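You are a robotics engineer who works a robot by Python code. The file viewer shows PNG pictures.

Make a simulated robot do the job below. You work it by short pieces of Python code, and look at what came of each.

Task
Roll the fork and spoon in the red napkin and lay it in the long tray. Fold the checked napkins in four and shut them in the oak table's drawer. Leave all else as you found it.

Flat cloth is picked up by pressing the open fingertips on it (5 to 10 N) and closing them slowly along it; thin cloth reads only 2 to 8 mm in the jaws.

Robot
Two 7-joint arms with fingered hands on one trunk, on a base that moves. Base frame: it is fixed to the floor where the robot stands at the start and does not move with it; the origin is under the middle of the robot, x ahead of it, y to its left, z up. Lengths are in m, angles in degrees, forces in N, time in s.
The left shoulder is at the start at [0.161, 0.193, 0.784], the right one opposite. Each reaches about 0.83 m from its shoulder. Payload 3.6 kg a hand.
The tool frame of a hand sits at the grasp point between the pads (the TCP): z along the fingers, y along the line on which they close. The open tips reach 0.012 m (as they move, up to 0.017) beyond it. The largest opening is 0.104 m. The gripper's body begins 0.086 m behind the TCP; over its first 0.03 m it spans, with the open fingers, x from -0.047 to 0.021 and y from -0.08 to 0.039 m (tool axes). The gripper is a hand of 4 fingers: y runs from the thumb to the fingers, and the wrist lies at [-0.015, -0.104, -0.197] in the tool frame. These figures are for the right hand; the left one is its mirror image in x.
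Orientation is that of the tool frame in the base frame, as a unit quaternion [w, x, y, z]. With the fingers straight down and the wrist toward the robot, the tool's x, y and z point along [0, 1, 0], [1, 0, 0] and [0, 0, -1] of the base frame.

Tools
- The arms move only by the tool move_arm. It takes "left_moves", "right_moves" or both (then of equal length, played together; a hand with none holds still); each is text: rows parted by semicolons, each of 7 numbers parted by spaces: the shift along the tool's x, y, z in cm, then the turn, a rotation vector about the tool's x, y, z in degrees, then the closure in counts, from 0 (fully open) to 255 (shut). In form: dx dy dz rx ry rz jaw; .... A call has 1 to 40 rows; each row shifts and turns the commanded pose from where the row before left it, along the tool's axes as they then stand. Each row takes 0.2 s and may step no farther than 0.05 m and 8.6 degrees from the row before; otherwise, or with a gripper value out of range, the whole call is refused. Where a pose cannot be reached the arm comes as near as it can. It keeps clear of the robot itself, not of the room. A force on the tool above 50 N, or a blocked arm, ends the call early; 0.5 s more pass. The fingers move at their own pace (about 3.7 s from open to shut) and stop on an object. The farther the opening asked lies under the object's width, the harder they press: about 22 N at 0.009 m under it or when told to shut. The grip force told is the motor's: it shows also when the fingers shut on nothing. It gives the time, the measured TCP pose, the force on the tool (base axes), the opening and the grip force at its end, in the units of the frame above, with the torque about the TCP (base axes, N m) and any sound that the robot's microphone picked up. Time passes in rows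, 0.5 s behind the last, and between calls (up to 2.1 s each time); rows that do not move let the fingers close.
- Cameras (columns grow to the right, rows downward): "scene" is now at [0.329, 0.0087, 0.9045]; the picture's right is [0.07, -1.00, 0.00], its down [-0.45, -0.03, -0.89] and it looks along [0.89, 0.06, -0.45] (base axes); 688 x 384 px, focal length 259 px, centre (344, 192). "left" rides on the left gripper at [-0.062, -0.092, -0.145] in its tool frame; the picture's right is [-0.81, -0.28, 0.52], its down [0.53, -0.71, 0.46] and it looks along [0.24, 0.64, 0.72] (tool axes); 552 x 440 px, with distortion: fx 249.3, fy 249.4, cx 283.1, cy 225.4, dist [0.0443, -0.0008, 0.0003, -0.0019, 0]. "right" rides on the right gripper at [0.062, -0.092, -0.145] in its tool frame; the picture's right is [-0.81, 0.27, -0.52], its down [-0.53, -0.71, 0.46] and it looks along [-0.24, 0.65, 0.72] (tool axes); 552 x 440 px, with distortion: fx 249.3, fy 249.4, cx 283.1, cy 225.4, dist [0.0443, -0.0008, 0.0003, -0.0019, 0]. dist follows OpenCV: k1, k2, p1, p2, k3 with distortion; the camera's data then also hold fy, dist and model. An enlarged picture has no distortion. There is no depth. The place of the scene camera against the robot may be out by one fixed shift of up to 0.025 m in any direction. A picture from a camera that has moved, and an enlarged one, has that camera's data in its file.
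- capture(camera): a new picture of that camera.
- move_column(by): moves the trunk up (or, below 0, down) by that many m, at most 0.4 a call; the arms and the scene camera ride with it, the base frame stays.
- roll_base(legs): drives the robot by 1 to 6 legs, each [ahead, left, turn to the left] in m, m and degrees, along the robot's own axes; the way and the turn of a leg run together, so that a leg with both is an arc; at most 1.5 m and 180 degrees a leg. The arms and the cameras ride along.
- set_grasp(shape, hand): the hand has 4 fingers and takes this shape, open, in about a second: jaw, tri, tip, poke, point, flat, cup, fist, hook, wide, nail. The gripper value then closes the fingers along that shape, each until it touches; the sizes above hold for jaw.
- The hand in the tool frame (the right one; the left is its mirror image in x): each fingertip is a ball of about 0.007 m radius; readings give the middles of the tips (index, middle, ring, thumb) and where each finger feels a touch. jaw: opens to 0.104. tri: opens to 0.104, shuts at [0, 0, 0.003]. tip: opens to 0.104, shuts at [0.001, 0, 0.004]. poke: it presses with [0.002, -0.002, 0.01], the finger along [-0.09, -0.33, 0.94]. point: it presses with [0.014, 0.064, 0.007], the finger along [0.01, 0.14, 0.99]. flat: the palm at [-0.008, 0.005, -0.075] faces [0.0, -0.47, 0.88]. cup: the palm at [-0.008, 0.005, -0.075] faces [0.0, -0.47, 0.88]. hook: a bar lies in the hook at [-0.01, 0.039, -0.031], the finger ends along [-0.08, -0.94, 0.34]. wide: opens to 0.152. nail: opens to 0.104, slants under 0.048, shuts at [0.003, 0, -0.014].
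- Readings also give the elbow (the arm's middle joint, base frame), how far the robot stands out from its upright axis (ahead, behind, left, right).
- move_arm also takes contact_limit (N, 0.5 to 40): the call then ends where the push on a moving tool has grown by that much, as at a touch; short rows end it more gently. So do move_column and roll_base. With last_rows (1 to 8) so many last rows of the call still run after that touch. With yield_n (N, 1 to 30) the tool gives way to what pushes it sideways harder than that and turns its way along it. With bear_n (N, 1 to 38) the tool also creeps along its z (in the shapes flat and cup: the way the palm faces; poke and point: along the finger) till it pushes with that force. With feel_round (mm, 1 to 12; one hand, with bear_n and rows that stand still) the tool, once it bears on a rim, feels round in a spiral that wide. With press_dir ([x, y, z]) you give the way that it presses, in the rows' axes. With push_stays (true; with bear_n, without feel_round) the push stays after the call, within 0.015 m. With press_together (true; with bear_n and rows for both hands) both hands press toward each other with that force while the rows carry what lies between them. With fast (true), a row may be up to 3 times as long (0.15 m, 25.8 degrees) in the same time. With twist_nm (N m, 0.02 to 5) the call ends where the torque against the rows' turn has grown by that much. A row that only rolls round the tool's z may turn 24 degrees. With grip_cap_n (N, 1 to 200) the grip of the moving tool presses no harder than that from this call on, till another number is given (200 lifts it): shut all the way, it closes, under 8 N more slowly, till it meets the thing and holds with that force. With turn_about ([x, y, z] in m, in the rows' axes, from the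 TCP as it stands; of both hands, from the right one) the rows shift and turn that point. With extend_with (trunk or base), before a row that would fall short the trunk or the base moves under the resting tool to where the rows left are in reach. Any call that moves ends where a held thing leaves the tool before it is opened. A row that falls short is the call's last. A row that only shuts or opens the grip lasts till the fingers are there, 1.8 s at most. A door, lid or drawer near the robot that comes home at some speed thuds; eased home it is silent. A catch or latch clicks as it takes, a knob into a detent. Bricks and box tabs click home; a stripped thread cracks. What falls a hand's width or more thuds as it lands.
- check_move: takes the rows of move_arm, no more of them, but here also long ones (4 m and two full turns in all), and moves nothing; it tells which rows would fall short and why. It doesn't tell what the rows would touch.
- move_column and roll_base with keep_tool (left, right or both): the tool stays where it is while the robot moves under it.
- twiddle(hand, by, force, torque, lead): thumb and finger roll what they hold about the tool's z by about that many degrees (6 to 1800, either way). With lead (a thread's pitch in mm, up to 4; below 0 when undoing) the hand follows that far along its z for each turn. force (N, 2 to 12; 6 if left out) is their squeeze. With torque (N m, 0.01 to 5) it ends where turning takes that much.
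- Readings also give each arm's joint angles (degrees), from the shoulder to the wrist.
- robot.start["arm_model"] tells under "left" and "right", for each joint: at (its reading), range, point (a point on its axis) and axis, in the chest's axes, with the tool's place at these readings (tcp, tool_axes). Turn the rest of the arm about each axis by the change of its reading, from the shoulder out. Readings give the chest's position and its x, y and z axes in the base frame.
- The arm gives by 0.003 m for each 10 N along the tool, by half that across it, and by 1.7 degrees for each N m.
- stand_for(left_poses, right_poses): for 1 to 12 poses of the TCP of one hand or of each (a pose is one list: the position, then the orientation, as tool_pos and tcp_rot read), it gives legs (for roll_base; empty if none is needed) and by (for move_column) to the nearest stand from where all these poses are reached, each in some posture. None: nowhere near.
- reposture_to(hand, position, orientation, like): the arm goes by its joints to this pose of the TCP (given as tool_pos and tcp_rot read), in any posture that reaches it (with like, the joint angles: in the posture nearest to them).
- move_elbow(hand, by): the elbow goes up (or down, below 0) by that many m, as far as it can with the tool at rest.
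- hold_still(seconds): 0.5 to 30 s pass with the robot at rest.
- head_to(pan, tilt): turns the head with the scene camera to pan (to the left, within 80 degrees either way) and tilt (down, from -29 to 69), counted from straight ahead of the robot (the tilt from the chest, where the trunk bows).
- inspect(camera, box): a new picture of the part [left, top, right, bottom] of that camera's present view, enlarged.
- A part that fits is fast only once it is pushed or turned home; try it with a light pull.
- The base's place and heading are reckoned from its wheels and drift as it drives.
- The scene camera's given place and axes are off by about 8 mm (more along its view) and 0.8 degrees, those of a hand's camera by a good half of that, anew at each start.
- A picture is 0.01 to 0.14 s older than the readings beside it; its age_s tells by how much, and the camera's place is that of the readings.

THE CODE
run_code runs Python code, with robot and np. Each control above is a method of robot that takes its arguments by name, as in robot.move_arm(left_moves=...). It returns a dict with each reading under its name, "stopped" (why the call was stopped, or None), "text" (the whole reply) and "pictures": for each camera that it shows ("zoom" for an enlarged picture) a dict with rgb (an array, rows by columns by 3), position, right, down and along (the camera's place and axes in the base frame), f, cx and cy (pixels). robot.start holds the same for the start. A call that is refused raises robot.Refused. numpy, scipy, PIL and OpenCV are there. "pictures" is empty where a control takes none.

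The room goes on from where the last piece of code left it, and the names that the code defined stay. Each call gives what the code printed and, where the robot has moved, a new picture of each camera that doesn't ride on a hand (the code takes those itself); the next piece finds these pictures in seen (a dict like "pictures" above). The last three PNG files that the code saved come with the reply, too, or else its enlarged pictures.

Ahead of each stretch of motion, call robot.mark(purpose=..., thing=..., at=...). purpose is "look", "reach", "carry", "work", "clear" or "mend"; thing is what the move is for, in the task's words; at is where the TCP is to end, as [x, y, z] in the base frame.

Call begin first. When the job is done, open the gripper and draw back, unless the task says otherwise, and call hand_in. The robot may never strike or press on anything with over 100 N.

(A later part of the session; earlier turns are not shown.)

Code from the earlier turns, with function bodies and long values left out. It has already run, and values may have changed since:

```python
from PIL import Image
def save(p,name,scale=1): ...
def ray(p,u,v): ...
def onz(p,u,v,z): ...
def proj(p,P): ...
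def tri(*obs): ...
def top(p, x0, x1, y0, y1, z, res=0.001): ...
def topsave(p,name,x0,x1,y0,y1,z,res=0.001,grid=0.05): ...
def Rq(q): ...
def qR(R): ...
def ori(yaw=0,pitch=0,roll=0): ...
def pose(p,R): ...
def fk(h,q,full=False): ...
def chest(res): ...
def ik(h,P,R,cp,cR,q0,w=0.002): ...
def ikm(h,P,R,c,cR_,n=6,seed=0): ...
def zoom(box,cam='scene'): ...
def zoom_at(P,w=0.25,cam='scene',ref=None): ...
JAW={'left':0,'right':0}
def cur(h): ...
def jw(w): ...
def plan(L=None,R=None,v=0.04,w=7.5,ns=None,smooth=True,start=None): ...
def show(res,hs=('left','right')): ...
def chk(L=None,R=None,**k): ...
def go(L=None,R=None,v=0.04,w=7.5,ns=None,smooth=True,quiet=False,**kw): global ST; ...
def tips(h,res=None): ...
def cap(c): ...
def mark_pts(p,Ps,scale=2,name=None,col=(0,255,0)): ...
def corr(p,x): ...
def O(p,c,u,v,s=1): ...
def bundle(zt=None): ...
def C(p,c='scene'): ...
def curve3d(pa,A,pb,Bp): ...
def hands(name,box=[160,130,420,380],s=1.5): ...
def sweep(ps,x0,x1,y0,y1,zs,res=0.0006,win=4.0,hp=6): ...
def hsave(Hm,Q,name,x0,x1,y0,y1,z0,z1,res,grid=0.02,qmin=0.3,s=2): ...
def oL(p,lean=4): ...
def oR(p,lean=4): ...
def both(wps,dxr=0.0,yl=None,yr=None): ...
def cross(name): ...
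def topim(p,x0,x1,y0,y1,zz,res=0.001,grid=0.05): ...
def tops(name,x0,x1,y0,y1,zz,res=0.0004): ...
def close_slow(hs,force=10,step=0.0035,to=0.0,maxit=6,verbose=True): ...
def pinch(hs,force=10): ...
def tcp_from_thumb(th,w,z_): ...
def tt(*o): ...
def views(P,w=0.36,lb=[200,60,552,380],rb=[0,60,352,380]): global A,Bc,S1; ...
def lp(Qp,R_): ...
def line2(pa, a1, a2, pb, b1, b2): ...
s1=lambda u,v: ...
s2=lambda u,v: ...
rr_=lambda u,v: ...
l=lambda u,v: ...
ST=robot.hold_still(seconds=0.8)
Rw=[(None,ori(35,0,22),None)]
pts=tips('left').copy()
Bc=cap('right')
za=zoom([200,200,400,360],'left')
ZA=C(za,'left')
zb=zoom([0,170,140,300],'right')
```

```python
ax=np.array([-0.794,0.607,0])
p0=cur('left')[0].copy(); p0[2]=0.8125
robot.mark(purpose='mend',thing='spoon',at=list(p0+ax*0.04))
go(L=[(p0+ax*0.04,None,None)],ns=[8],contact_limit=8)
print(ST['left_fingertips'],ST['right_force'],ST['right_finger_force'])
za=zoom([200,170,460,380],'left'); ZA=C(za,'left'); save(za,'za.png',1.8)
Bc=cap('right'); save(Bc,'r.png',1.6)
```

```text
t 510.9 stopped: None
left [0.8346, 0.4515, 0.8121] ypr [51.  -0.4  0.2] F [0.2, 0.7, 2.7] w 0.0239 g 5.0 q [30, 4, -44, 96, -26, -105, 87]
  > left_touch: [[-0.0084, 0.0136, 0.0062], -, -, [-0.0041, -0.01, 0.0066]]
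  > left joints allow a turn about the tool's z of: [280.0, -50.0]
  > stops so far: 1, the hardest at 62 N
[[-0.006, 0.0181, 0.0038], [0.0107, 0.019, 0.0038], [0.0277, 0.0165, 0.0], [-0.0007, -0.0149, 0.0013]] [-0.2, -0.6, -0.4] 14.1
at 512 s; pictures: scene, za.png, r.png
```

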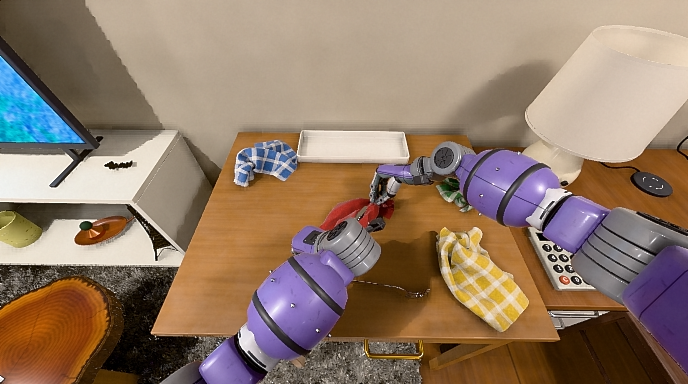

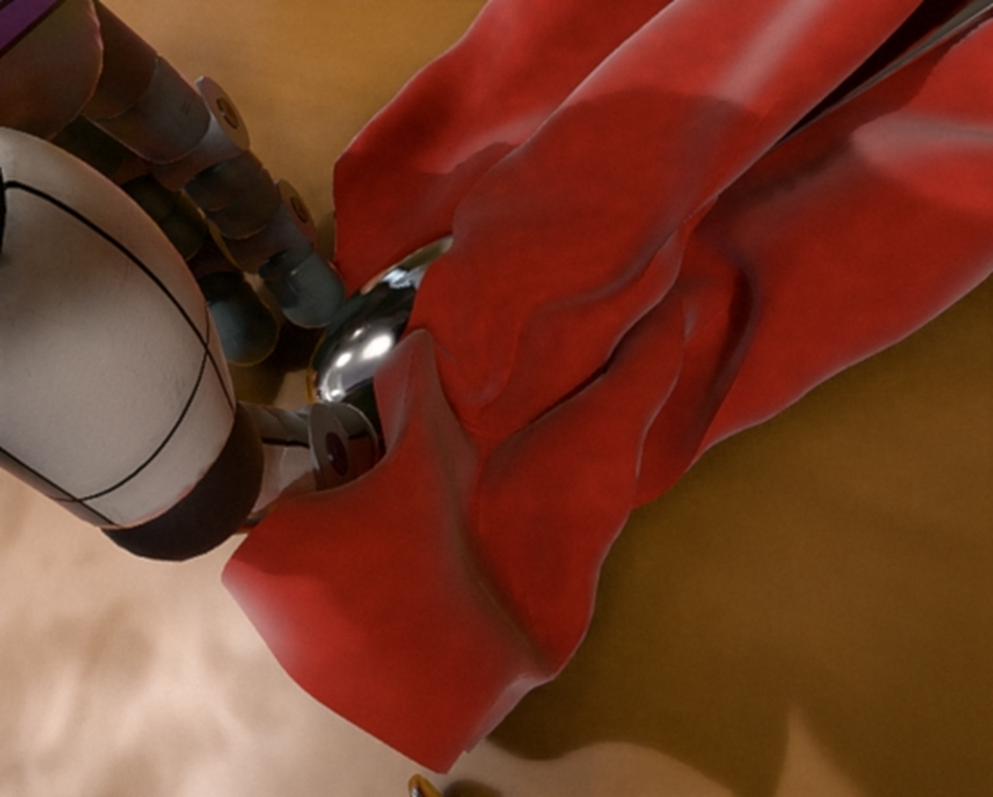

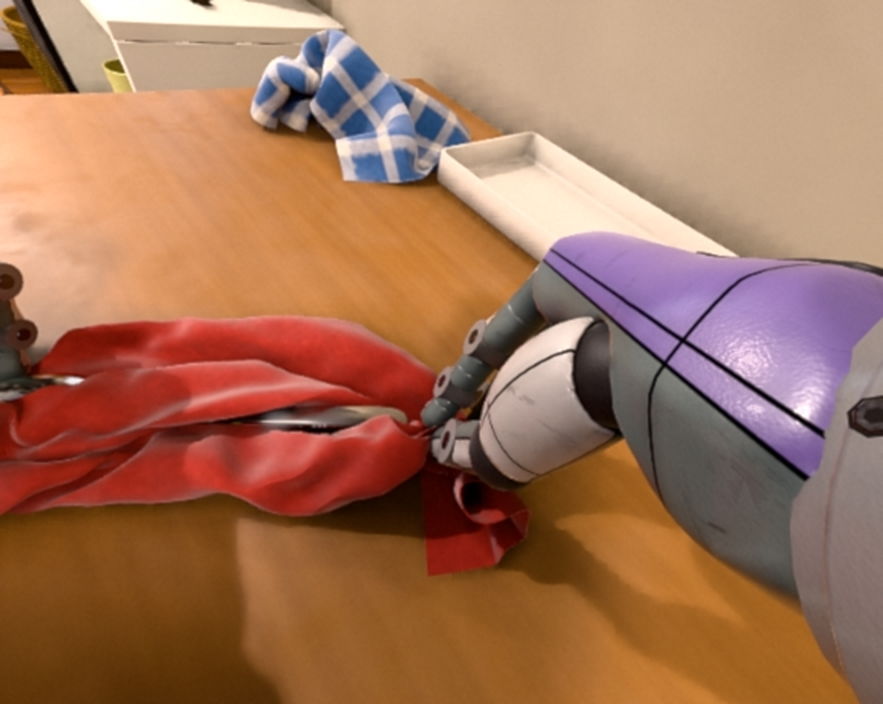

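```python
p=cur('left')[0]
go(L=[(None,None,jw(0.036)),(p+np.array([-0.008,0.008,0.03]),None,None)],ns=[1,4],smooth=False,quiet=True)
ST=robot.set_grasp(shape='nail',hand='left'); JAW['left']=0
show(ST,['left']); print(ST['left_fingertips'])
za=zoom([200,170,460,380],'left'); ZA=C(za,'left'); save(za,'za.png',1.8)
Bc=cap('right'); save(Bc,'r.png',1.6)
topsave(ZA,'t.png',0.79,0.91,0.37,0.49,0.808,0.00014,0.01)
```

```text
t 515.6 stopped: None
left [0.8263, 0.4595, 0.8407] ypr [51.1 -0.5  0.3] F [-0.2, 0.6, 0.6] w 0.0923 g 0.0 q [29, 5, -43, 103, -26, -110, 84]
  > stops so far: 1, the hardest at 62 N
[[-0.0003, 0.0562, 0.0029], [0.0087, -0.0037, -0.046], [0.0255, -0.007, -0.0503], [0.0, -0.0584, 0.002]]
at 516 s; pictures: scene, za.png, r.png, t.png
```

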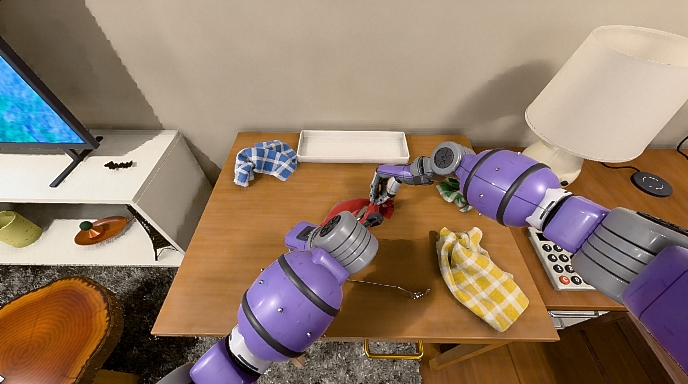

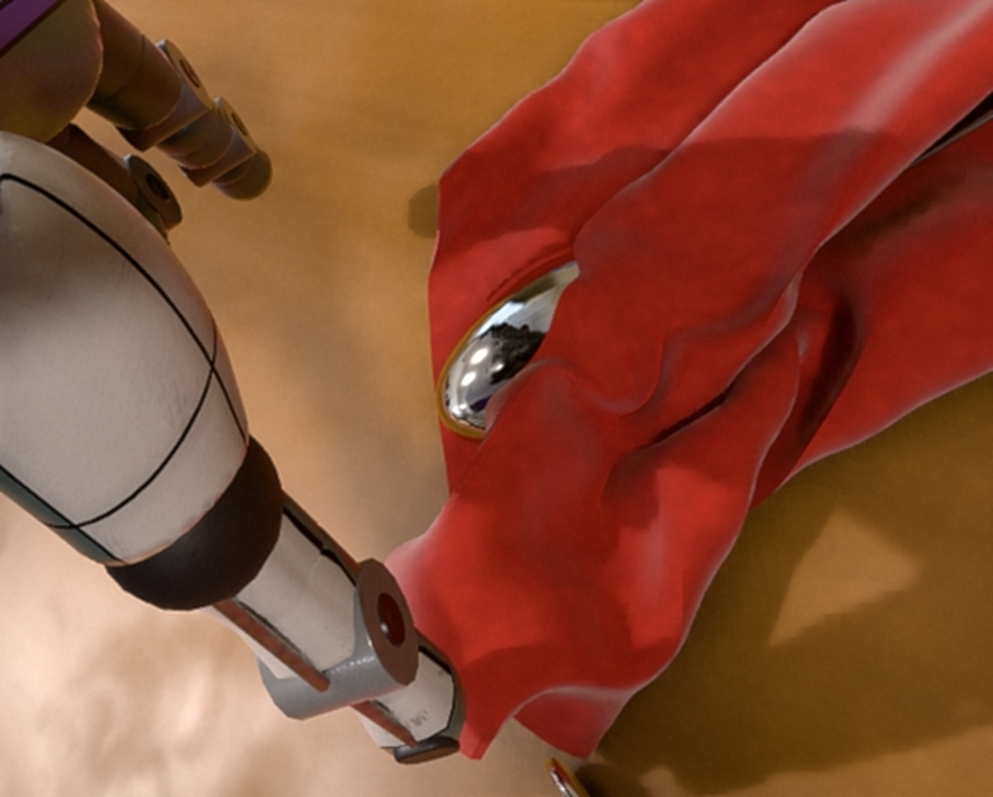

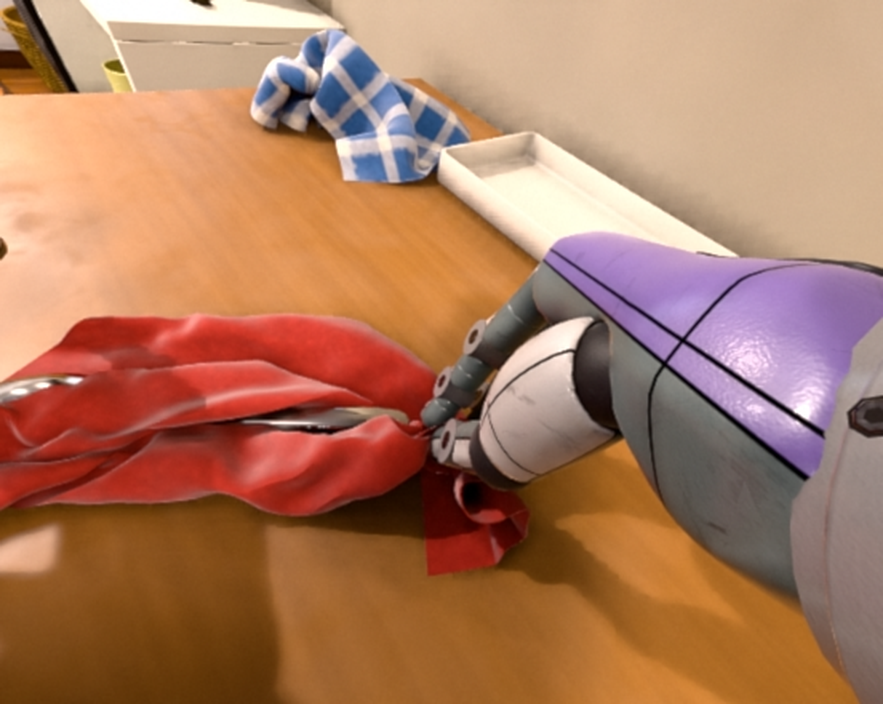

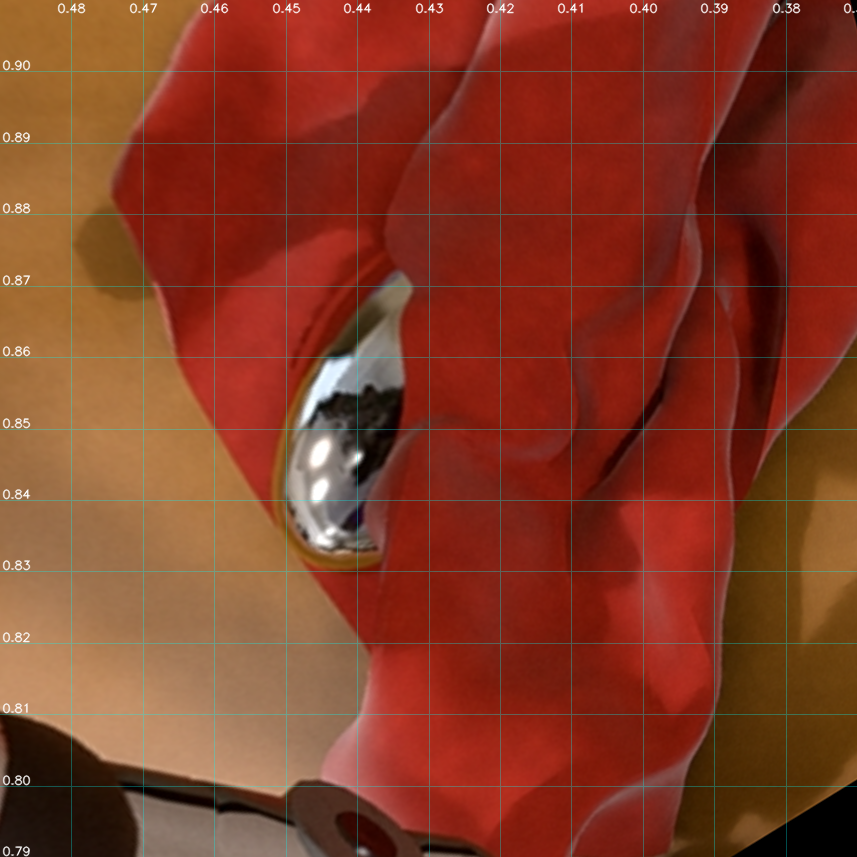

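```python
ZA0=ZA
cd=np.array([0.61,0.79,0])
P=np.array([0.858,0.441,0])+cd*0.031; P[2]=0.832
robot.mark(purpose='mend',thing='spoon',at=list(P))
go(L=[(P,ori(52,1,0),jw(0.047)),(None,None)],ns=[7,3],smooth=False)
print(ST['left_fingertips']); print(tips('left').round(4))
za=zoom([200,170,460,380],'left'); ZA=C(za,'left'); save(za,'za.png',1.8)
a=topim(ZA0,0.77,0.91,0.37,0.49,0.808,0.0002,0.01); b=topim(ZA,0.77,0.91,0.37,0.49,0.808,0.0002,0.01)
Image.fromarray(np.hstack([a,b])).save('t.png')
print(ZA0['position'],ZA['position'])
```

```text
t 518.7 stopped: None
left [0.877, 0.4649, 0.8321] ypr [52.1  0.8 -0.5] F [-0.1, 1.0, 0.6] w 0.0477 g 0.2 q [35, 3, -41, 92, -24, -104, 85]
  > left_mean force: [0.01, 0.87, 0.5]
  > right_mean force: [-0.33, -0.66, -0.31]
  > left joints allow a turn about the tool's z of: [270.0, -50.0]
  > stops so far: 1, the hardest at 62 N
[[-0.001, 0.0292, -0.0137], [0.0082, -0.0041, -0.0462], [0.0248, -0.0066, -0.0549], [-0.0001, -0.0301, -0.0146]]
[[0.8955 0.4872 0.8462]
 [0.8673 0.4664 0.8782]
 [0.8526 0.4746 0.8867]
 [0.8584 0.441  0.8463]]
[0.8152 0.3452 0.9835] [0.8646 0.3489 0.9734]
at 519 s; pictures: scene, za.png, t.png
```

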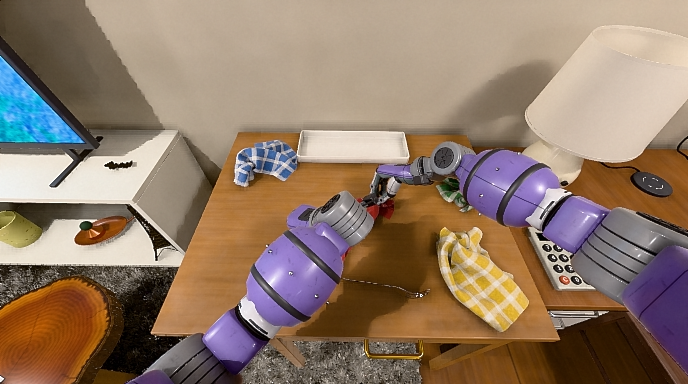

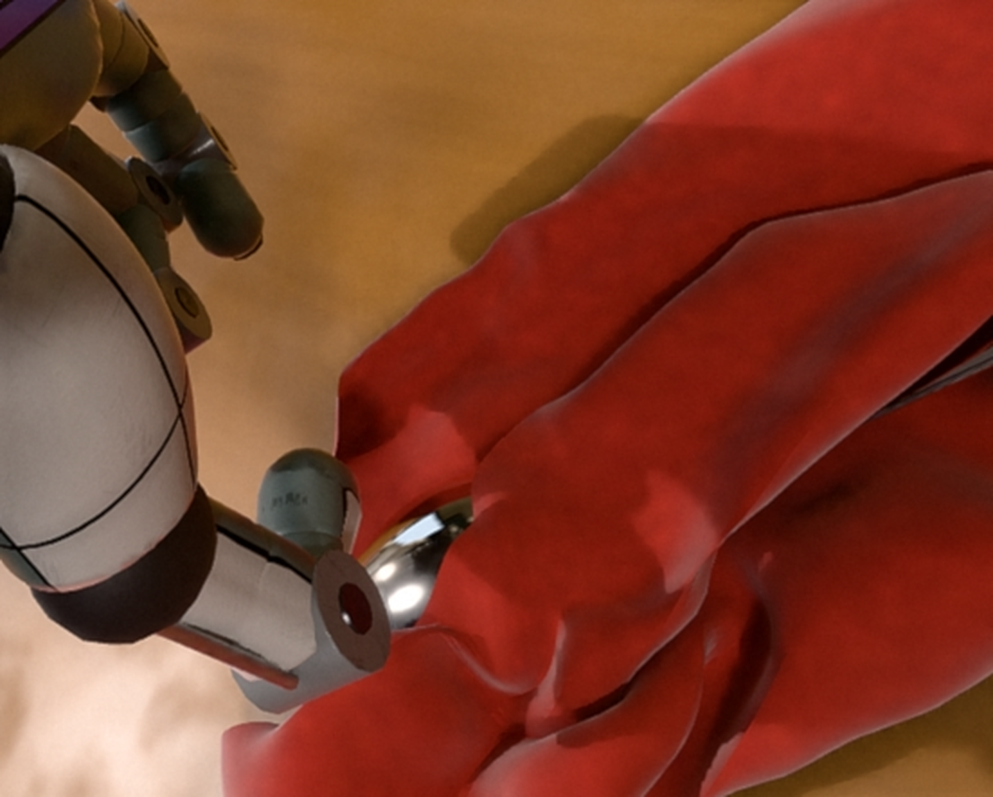

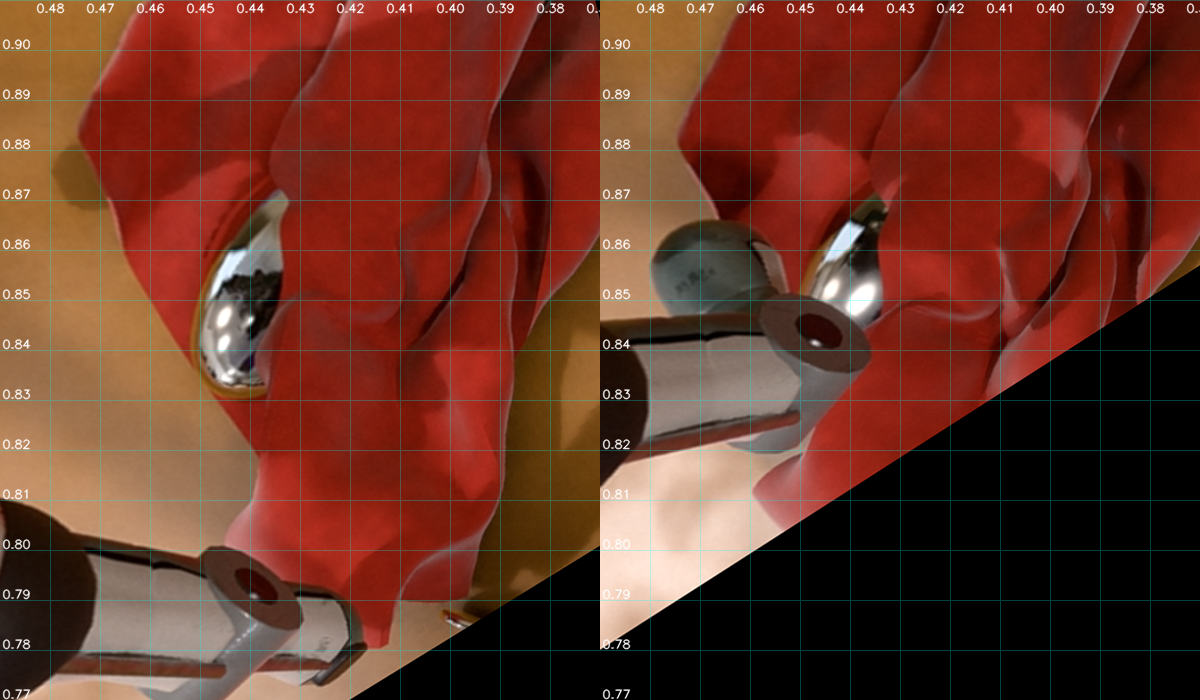

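```python
ST=robot.set_grasp(shape='tip',hand='left'); JAW['left']=0
def tcp_for(tip,R_,off): return np.array(tip)-R_.apply(off)
th=np.array([0,-0.032,0.003])
R8=ori(52,8,0); R2=ori(52,2,0)
go(L=[(tcp_for([0.836,0.456,0.840],R8,th),R8,jw(0.05)),(None,None)],ns=[6,3],smooth=False)
print(ST['left_fingertips']); print(tips('left').round(4))
za=zoom([200,200,460,420],'left'); ZA=C(za,'left'); save(za,'za.png',1.8)
topsave(ZA,'t.png',0.77,0.91,0.37,0.49,0.808,0.00016,0.01)
```

```text
t 521.9 stopped: None
left [0.8551, 0.4808, 0.8476] ypr [51.9  8.2  0.3] F [0.0, 0.5, 0.4] w 0.048 g 0.0 q [32, 6, -45, 99, -31, -108, 85]
  > left_mean force: [-0.01, 0.51, 0.41]
  > right_mean force: [-0.37, -0.67, -0.34]
  > left joints allow a turn about the tool's z of: [300.0, -50.0]
  > stops so far: 1, the hardest at 62 N
[[-0.0001, 0.0304, 0.0041], [0.0082, -0.0041, -0.0462], [0.0248, -0.0066, -0.0549], [0.0002, -0.0312, 0.0027]]
[[0.8741 0.5049 0.8479]
 [0.8423 0.4774 0.8928]
 [0.8269 0.4846 0.9011]
 [0.8361 0.4569 0.8405]]
at 522 s; pictures: scene, za.png, t.png
```

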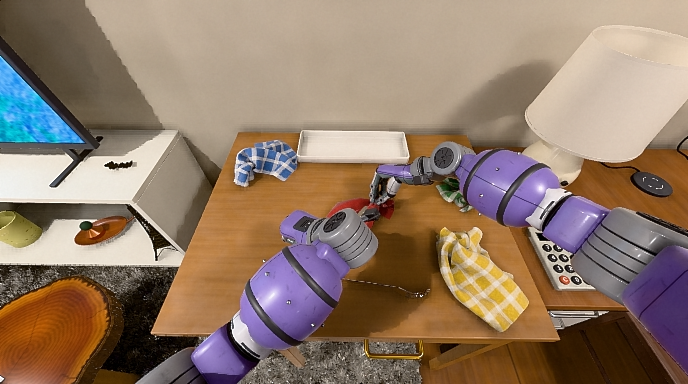

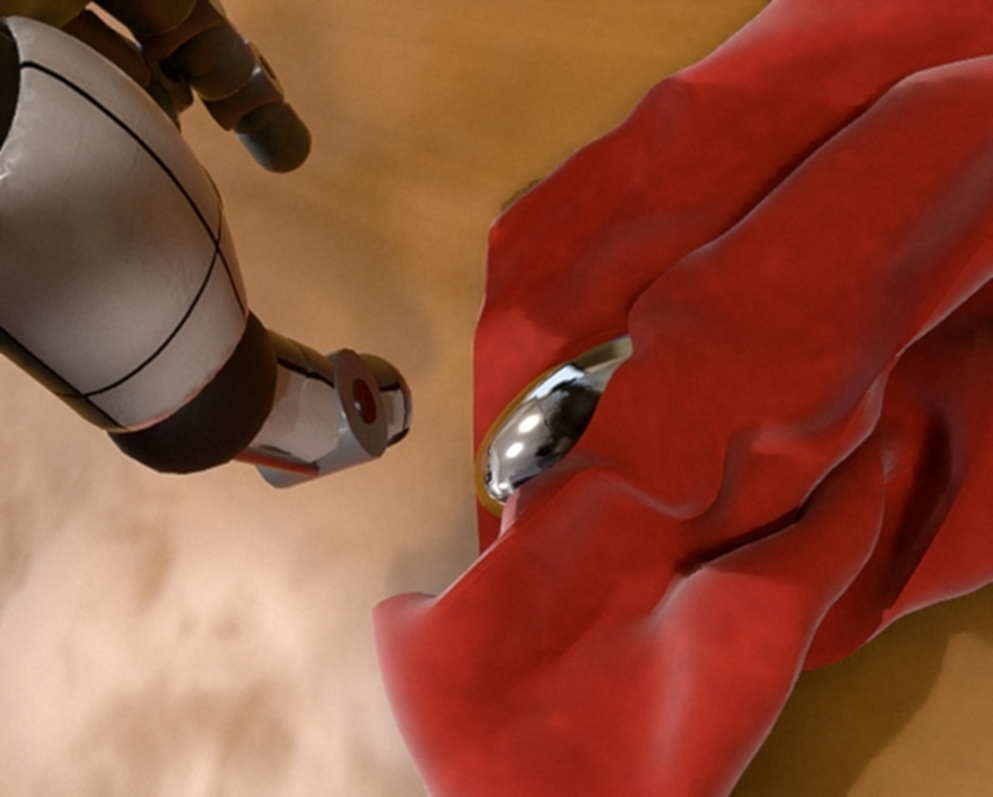

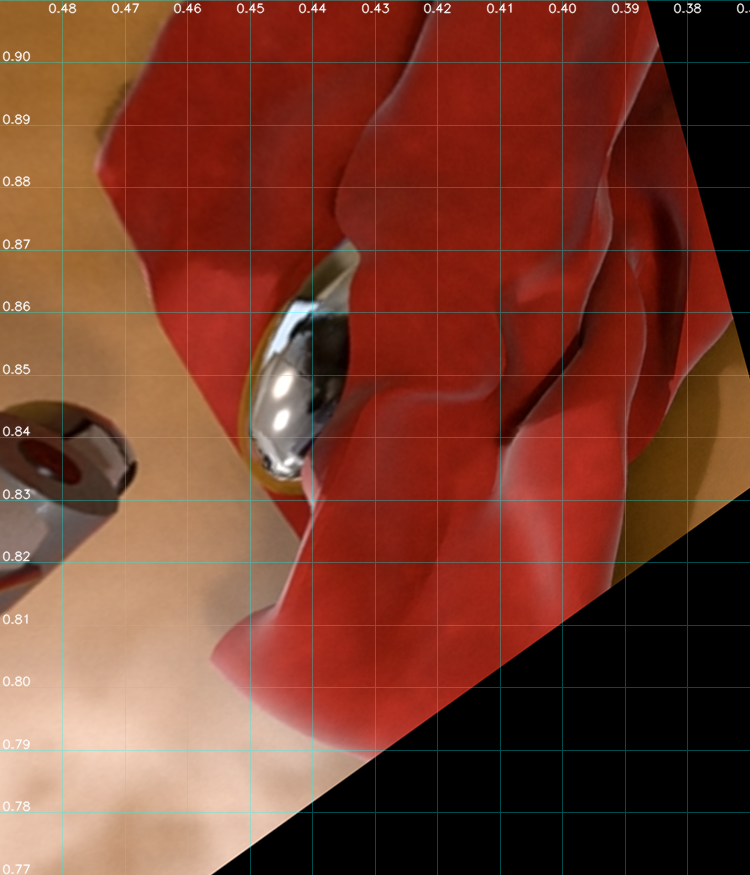

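```python
th=np.array([0,-0.0312,0.0027])
R5=ori(52,5,0)
pts=[([0.827,0.457,0.818],R8),([0.827,0.436,0.817],R8),([0.833,0.415,0.815],R8),([0.841,0.398,0.814],R8),([0.846,0.390,0.814],R8)]
robot.mark(purpose='mend',thing='red napkin',at=list(tcp_for(pts[-1][0],R8,th)))
W=[(tcp_for(p,r,th),r,None) for p,r in pts]
print([np.round(w[0]+w[1].apply([0,0.0304,0.0041]),4).tolist() for w in W])
# keep the index above the dome: more pitch toward the end
R14=ori(52,12,0)
pts=[([0.827,0.457,0.818],R8),([0.827,0.436,0.817],R8),([0.833,0.415,0.815],R8),([0.841,0.398,0.814],R14),([0.845,0.392,0.814],R14)]
W=[(tcp_for(p,r,th),r,None) for p,r in pts]
go(L=W,ns=[3,3,3,3,2],contact_limit=6)
print(tips('left').round(4))
za=zoom([200,170,460,380],'left'); ZA=C(za,'left'); save(za,'za.png',1.8)
topsave(ZA,'t.png',0.77,0.91,0.36,0.49,0.808,0.00016,0.01)
zb=zoom([0,150,200,350],'right'); save(zb,'zb.png',1.6)
```

```text
[[0.8647, 0.5052, 0.8252], [0.8647, 0.4842, 0.8242], [0.8707, 0.4632, 0.8222], [0.8787, 0.4462, 0.8212], [0.8837, 0.4382, 0.8212]]
t 526.3 stopped: None
left [0.8636, 0.4159, 0.8234] ypr [52.1 11.8 -0.1] F [-0.3, 0.8, 0.4] w 0.0487 g 0.0 q [39, -2, -56, 83, -32, -108, 97]
  > left joints allow a turn about the tool's z of: [270.0, -40.0]
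  > stops so far: 1, the hardest at 62 N
[[0.8836 0.441  0.8258]
 [0.8488 0.4104 0.8678]
 [0.8331 0.4172 0.8758]
 [0.8441 0.3904 0.8141]]
at 527 s; pictures: scene, za.png, t.png, zb.png
```

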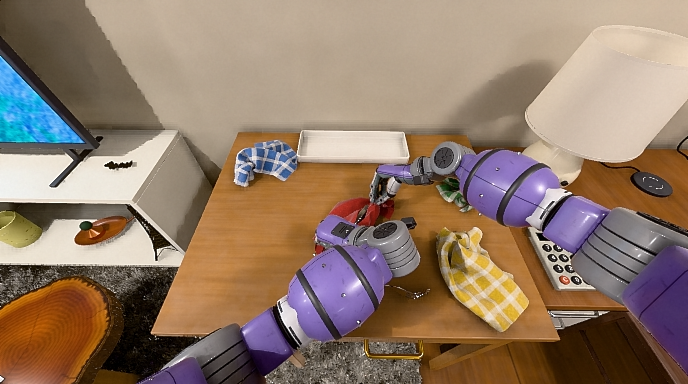

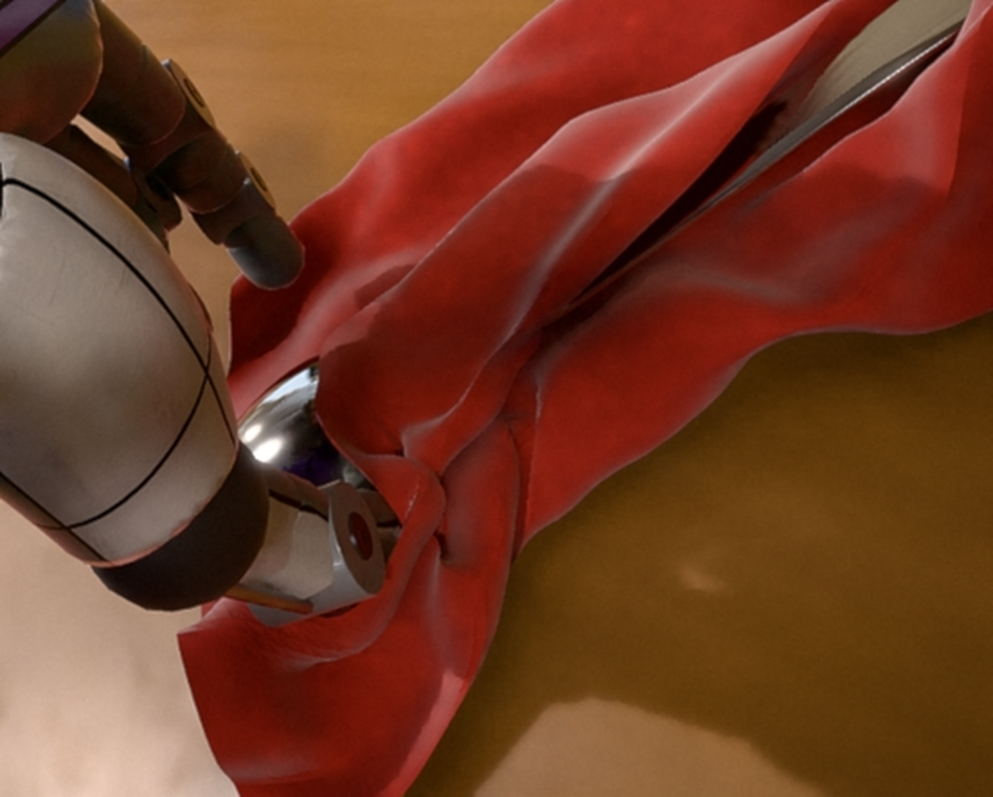

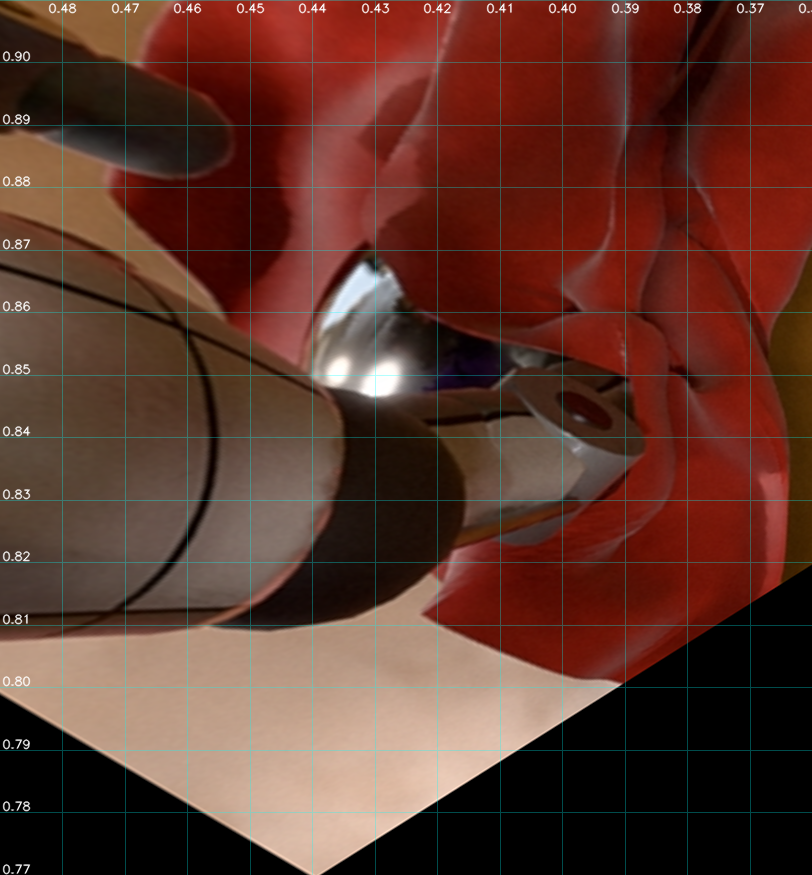

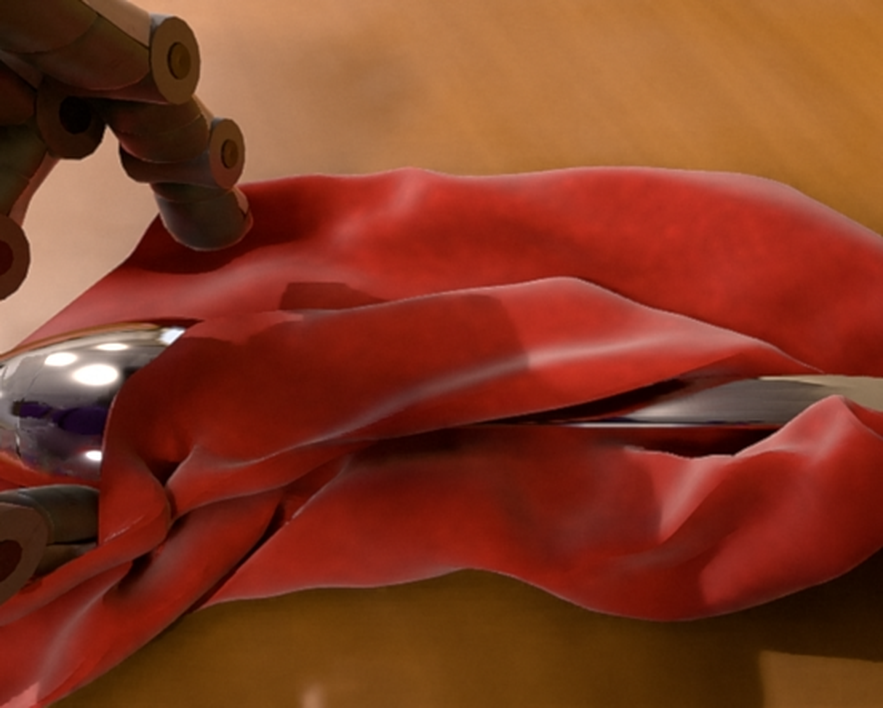

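```python
ZB=C(zb,'right')
a=topim(ZA,0.81,0.91,0.37,0.47,0.807,0.00016,0.01); b=topim(ZB,0.81,0.91,0.37,0.47,0.807,0.00016,0.01)
Image.fromarray(np.hstack([a,b])).save('t.png'); print(ZA['position'],ZB['position'])
s=1.8; r_=1.6
print('hl1',tt((ZA,268/s,450/s),(ZB,97/r_,374/r_)))
print('flap far',tt((ZA,319/s,362/s),(ZB,190/r_,325/r_)))
print('ear',tt((ZA,440/s,485/s),(ZB,170/r_,500/r_)))
```

```text
[0.8366 0.2797 0.943 ] [0.9075 0.255  0.9898]
hl1 ([0.8504, 0.4412, 0.7959], [0.0005, 0.0005])
flap far ([0.8706, 0.4335, 0.8059], [0.0008, 0.0008])
ear ([0.8587, 0.3901, 0.8072], [0.0023, 0.0023])
at 527 s; pictures: t.png
```

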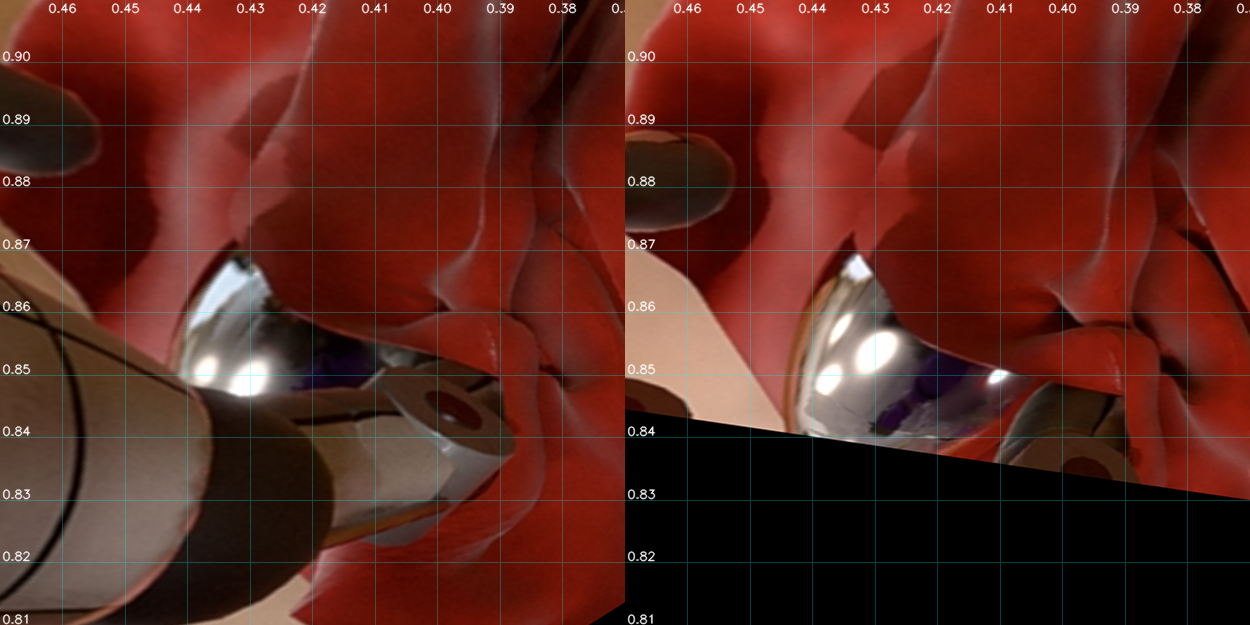

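```python
Rg=ori(56,1.5,0)
robot.mark(purpose='mend',thing='spoon',at=[0.856,0.421,0.811])
go(L=[([0.856,0.421,0.8175],Rg,jw(0.044))],ns=[4],quiet=True)
go(L=[([0.856,0.421,0.8105],None,None)],ns=[3],contact_limit=4)
go(L=[(None,None,jw(0.024)),(None,None)],ns=[4,3],grip_cap_n=16,bear_n=3,smooth=False)
print(ST['left_fingertips']); print(tips('left').round(4))
za=zoom([200,170,460,380],'left'); ZA=C(za,'left'); save(za,'za.png',1.8)
zb=zoom([0,150,200,350],'right'); save(zb,'zb.png',1.6)
```

```text
t 529.9 stopped: stopped in row 3 (left hand): the force on the tool changed by as much as was asked; the commanded pose now lies on the row's line, as far along as the tool got
left [0.8556, 0.4207, 0.8128] ypr [55.9  1.8 -0. ] F [0.1, 0.6, 0.9] w 0.0451 g 0.0 q [37, -1, -48, 85, -25, -107, 96]
  > left joints allow a turn about the tool's z of: [280.0, -40.0]
  > stops so far: 1, the hardest at 62 N
  > stopped in row 3 (left hand): the force on the tool changed by as much as was asked; the commanded pose now lies on the row's line, as far along as the tool got
t 532.1 stopped: None
left [0.8555, 0.4205, 0.8134] ypr [55.9  1.8 -0. ] F [-0.6, 0.7, 3.0] w 0.0342 g 5.0 q [37, -1, -48, 85, -25, -107, 96]
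  > left_mean force: [-0.41, 0.35, 3.51]
  > left_touch: [[-0.0011, 0.0189, 0.0072], -, -, [-0.0014, -0.0186, 0.0072]]
  > right_mean force: [-0.22, -0.6, -0.46]
  > left joints allow a turn about the tool's z of: [280.0, -40.0]
  > stops so far: 1, the hardest at 62 N
[[-0.0012, 0.0218, 0.0024], [0.009, -0.0035, -0.0522], [0.0245, -0.0061, -0.0596], [0.0005, -0.0232, 0.0028]]
[[0.8687 0.4379 0.8117]
 [0.8451 0.4213 0.8655]
 [0.8307 0.4276 0.8728]
 [0.8421 0.4016 0.8099]]
at 532 s; pictures: scene, za.png, zb.png
```

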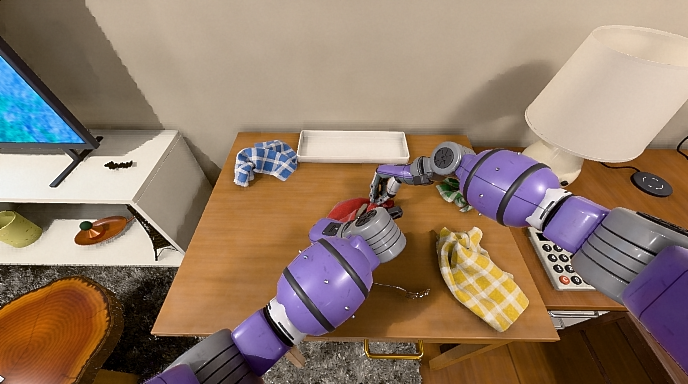

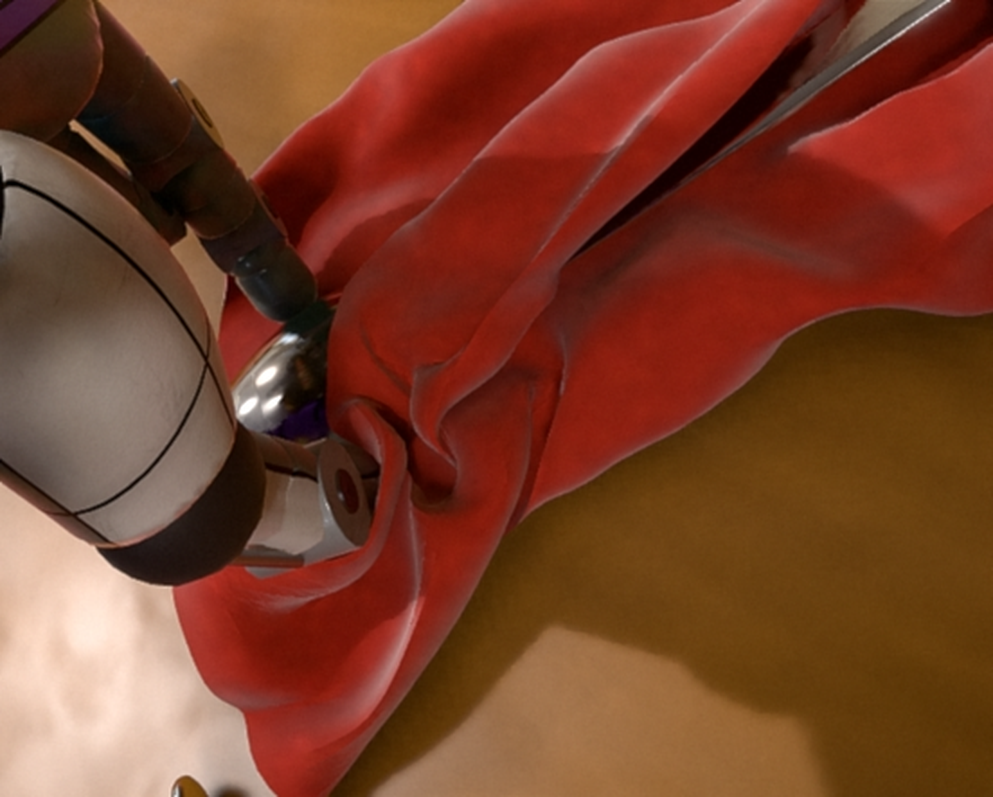

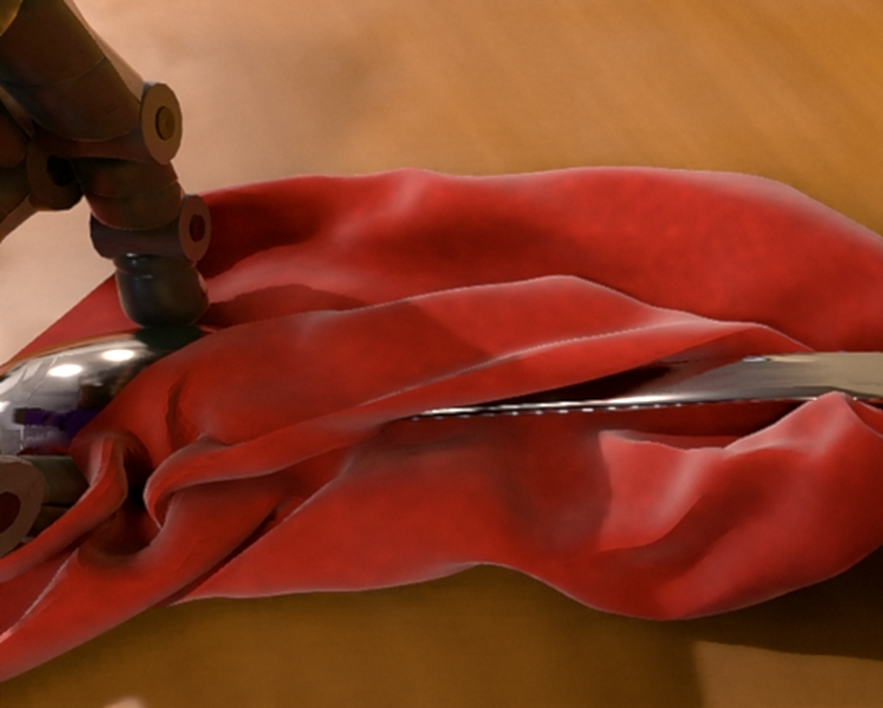

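```python
p=cur('left')[0]
go(L=[(p+np.array([0,0,0.004]),None,jw(0.044))],ns=[2],quiet=True)
ST=robot.set_grasp(shape='nail',hand='left'); JAW['left']=0
print(ST['left_fingertips'],ST['left_force'],ST['left_gripper_width'])
go(L=[(None,None,jw(0.066)),(None,None)],ns=[3,2],smooth=False)
print(ST['left_fingertips']); print(tips('left').round(4))
za=zoom([200,170,460,380],'left'); ZA=C(za,'left'); save(za,'za.png',1.8)
zb=zoom([0,150,200,350],'right'); ZB=C(zb,'right')
a=topim(ZA,0.81,0.91,0.37,0.47,0.805,0.00016,0.01); b=topim(ZB,0.81,0.91,0.37,0.47,0.805,0.00016,0.01)
Image.fromarray(np.hstack([a,b])).save('t.png')
```

```text
[[-0.0001, 0.0587, 0.0019], [0.0088, -0.0039, -0.0474], [0.0251, -0.0067, -0.0549], [0.0006, -0.0589, 0.0017]] [-0.4, 0.6, 0.4] 0.0988
t 535.9 stopped: None
left [0.8555, 0.4209, 0.8161] ypr [55.9  1.8 -0. ] F [-0.4, 0.4, 0.6] w 0.0696 g 7.8 q [37, -1, -48, 86, -25, -108, 95]
  > left_mean force: [-0.29, 0.57, 0.53]
  > right_mean force: [-0.23, -0.62, -0.42]
  > left joints allow a turn about the tool's z of: [280.0, -40.0]
  > stops so far: 1, the hardest at 62 N
[[-0.0012, 0.0315, 0.0011], [0.0082, -0.0043, -0.0553], [0.025, -0.0053, -0.062], [-0.001, -0.0329, 0.0024]]
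[[0.8742 0.4463 0.816 ]
 [0.8453 0.4205 0.8712]
 [0.8307 0.4289 0.8779]
 [0.8379 0.3932 0.8127]]
at 536 s; pictures: scene, za.png, t.png
```

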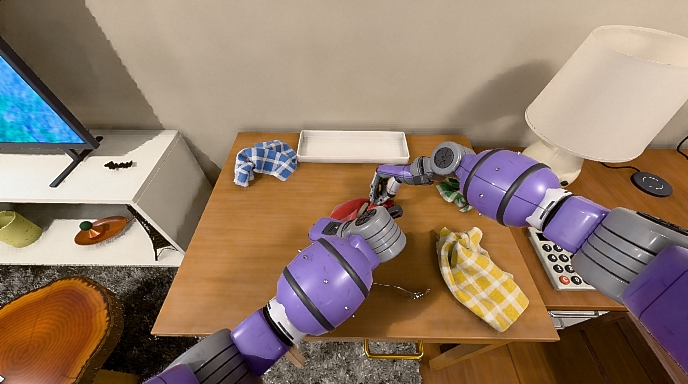

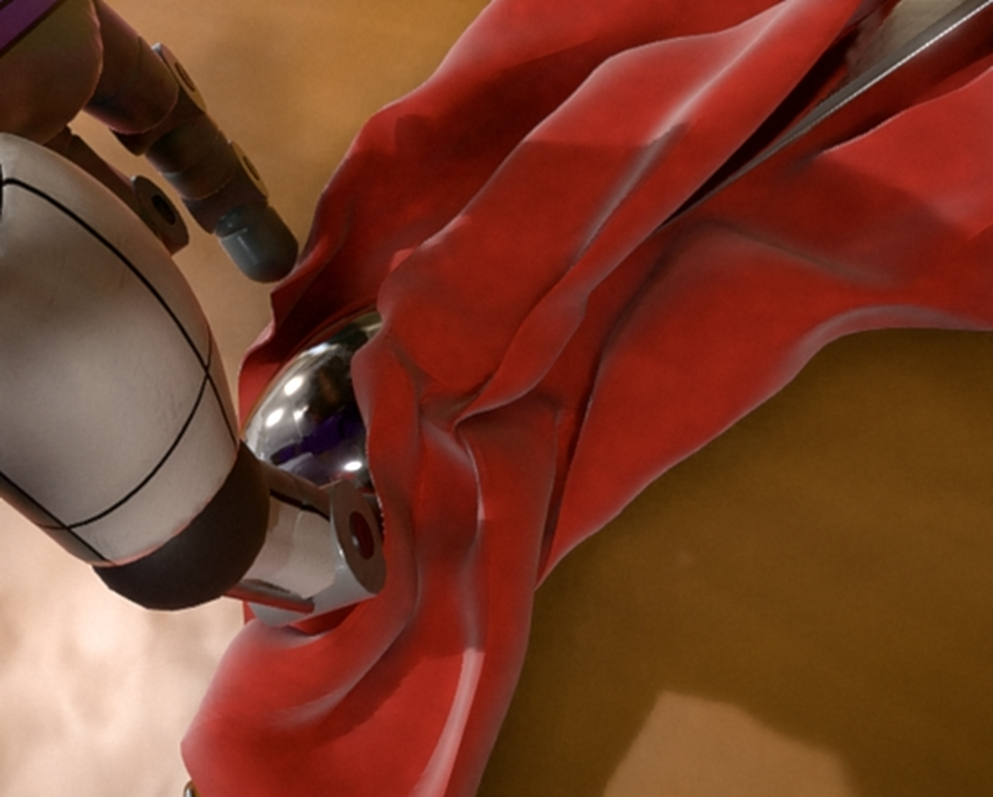

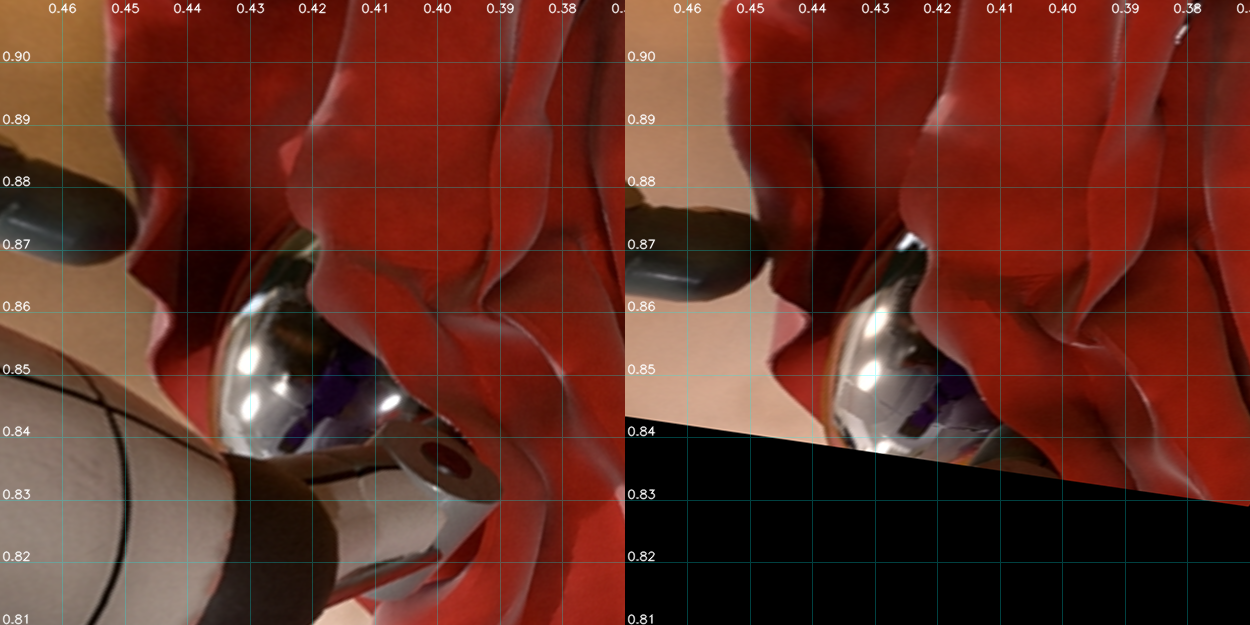

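```python
go(L=[(None,None,jw(0.045)),(None,None)],ns=[3,1],smooth=False,quiet=True)
print(ST['left_fingertips'])
go(L=[([0.8535,0.4145,0.8075],ori(57,1.5,0),None)],ns=[3],contact_limit=3)
print(ST['left_fingertips']); print(tips('left').round(4))
za=zoom([200,190,420,370],'left'); ZA=C(za,'left'); save(za,'za.png',1.8)
zb=zoom([0,150,200,350],'right'); ZB=C(zb,'right'); save(zb,'zb.png',1.6)
a=topim(ZA,0.81,0.91,0.37,0.47,0.805,0.00016,0.01); b=topim(ZB,0.81,0.91,0.37,0.47,0.805,0.00016,0.01)
Image.fromarray(np.hstack([a,b])).save('t.png')
```

```text
[[-0.001, 0.0204, -0.0024], [0.0096, -0.0017, -0.0592], [0.0253, -0.0042, -0.0652], [-0.0013, -0.0192, 0.0004]]
t 538.5 stopped: stopped in row 3 (left hand): the force on the tool changed by as much as was asked; the commanded pose now lies on the row's line, as far along as the tool got
left [0.8542, 0.4173, 0.8121] ypr [56.6  1.6 -0. ] F [-0.5, 0.3, 3.2] w 0.0685 g 9.6 q [37, -2, -49, 85, -24, -108, 97]
  > left joints allow a turn about the tool's z of: [280.0, -40.0]
  > stops so far: 1, the hardest at 62 N
  > stopped in row 3 (left hand): the force on the tool changed by as much as was asked; the commanded pose now lies on the row's line, as far along as the tool got
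[[-0.0011, 0.0288, -0.0006], [0.0089, -0.0034, -0.0541], [0.0249, -0.0059, -0.0621], [-0.0004, -0.0322, 0.0008]]
[[0.8709 0.4407 0.8135]
 [0.8441 0.4181 0.8661]
 [0.8292 0.4247 0.874 ]
 [0.8368 0.3902 0.8104]]
at 539 s; pictures: scene, za.png, zb.png, t.png
```

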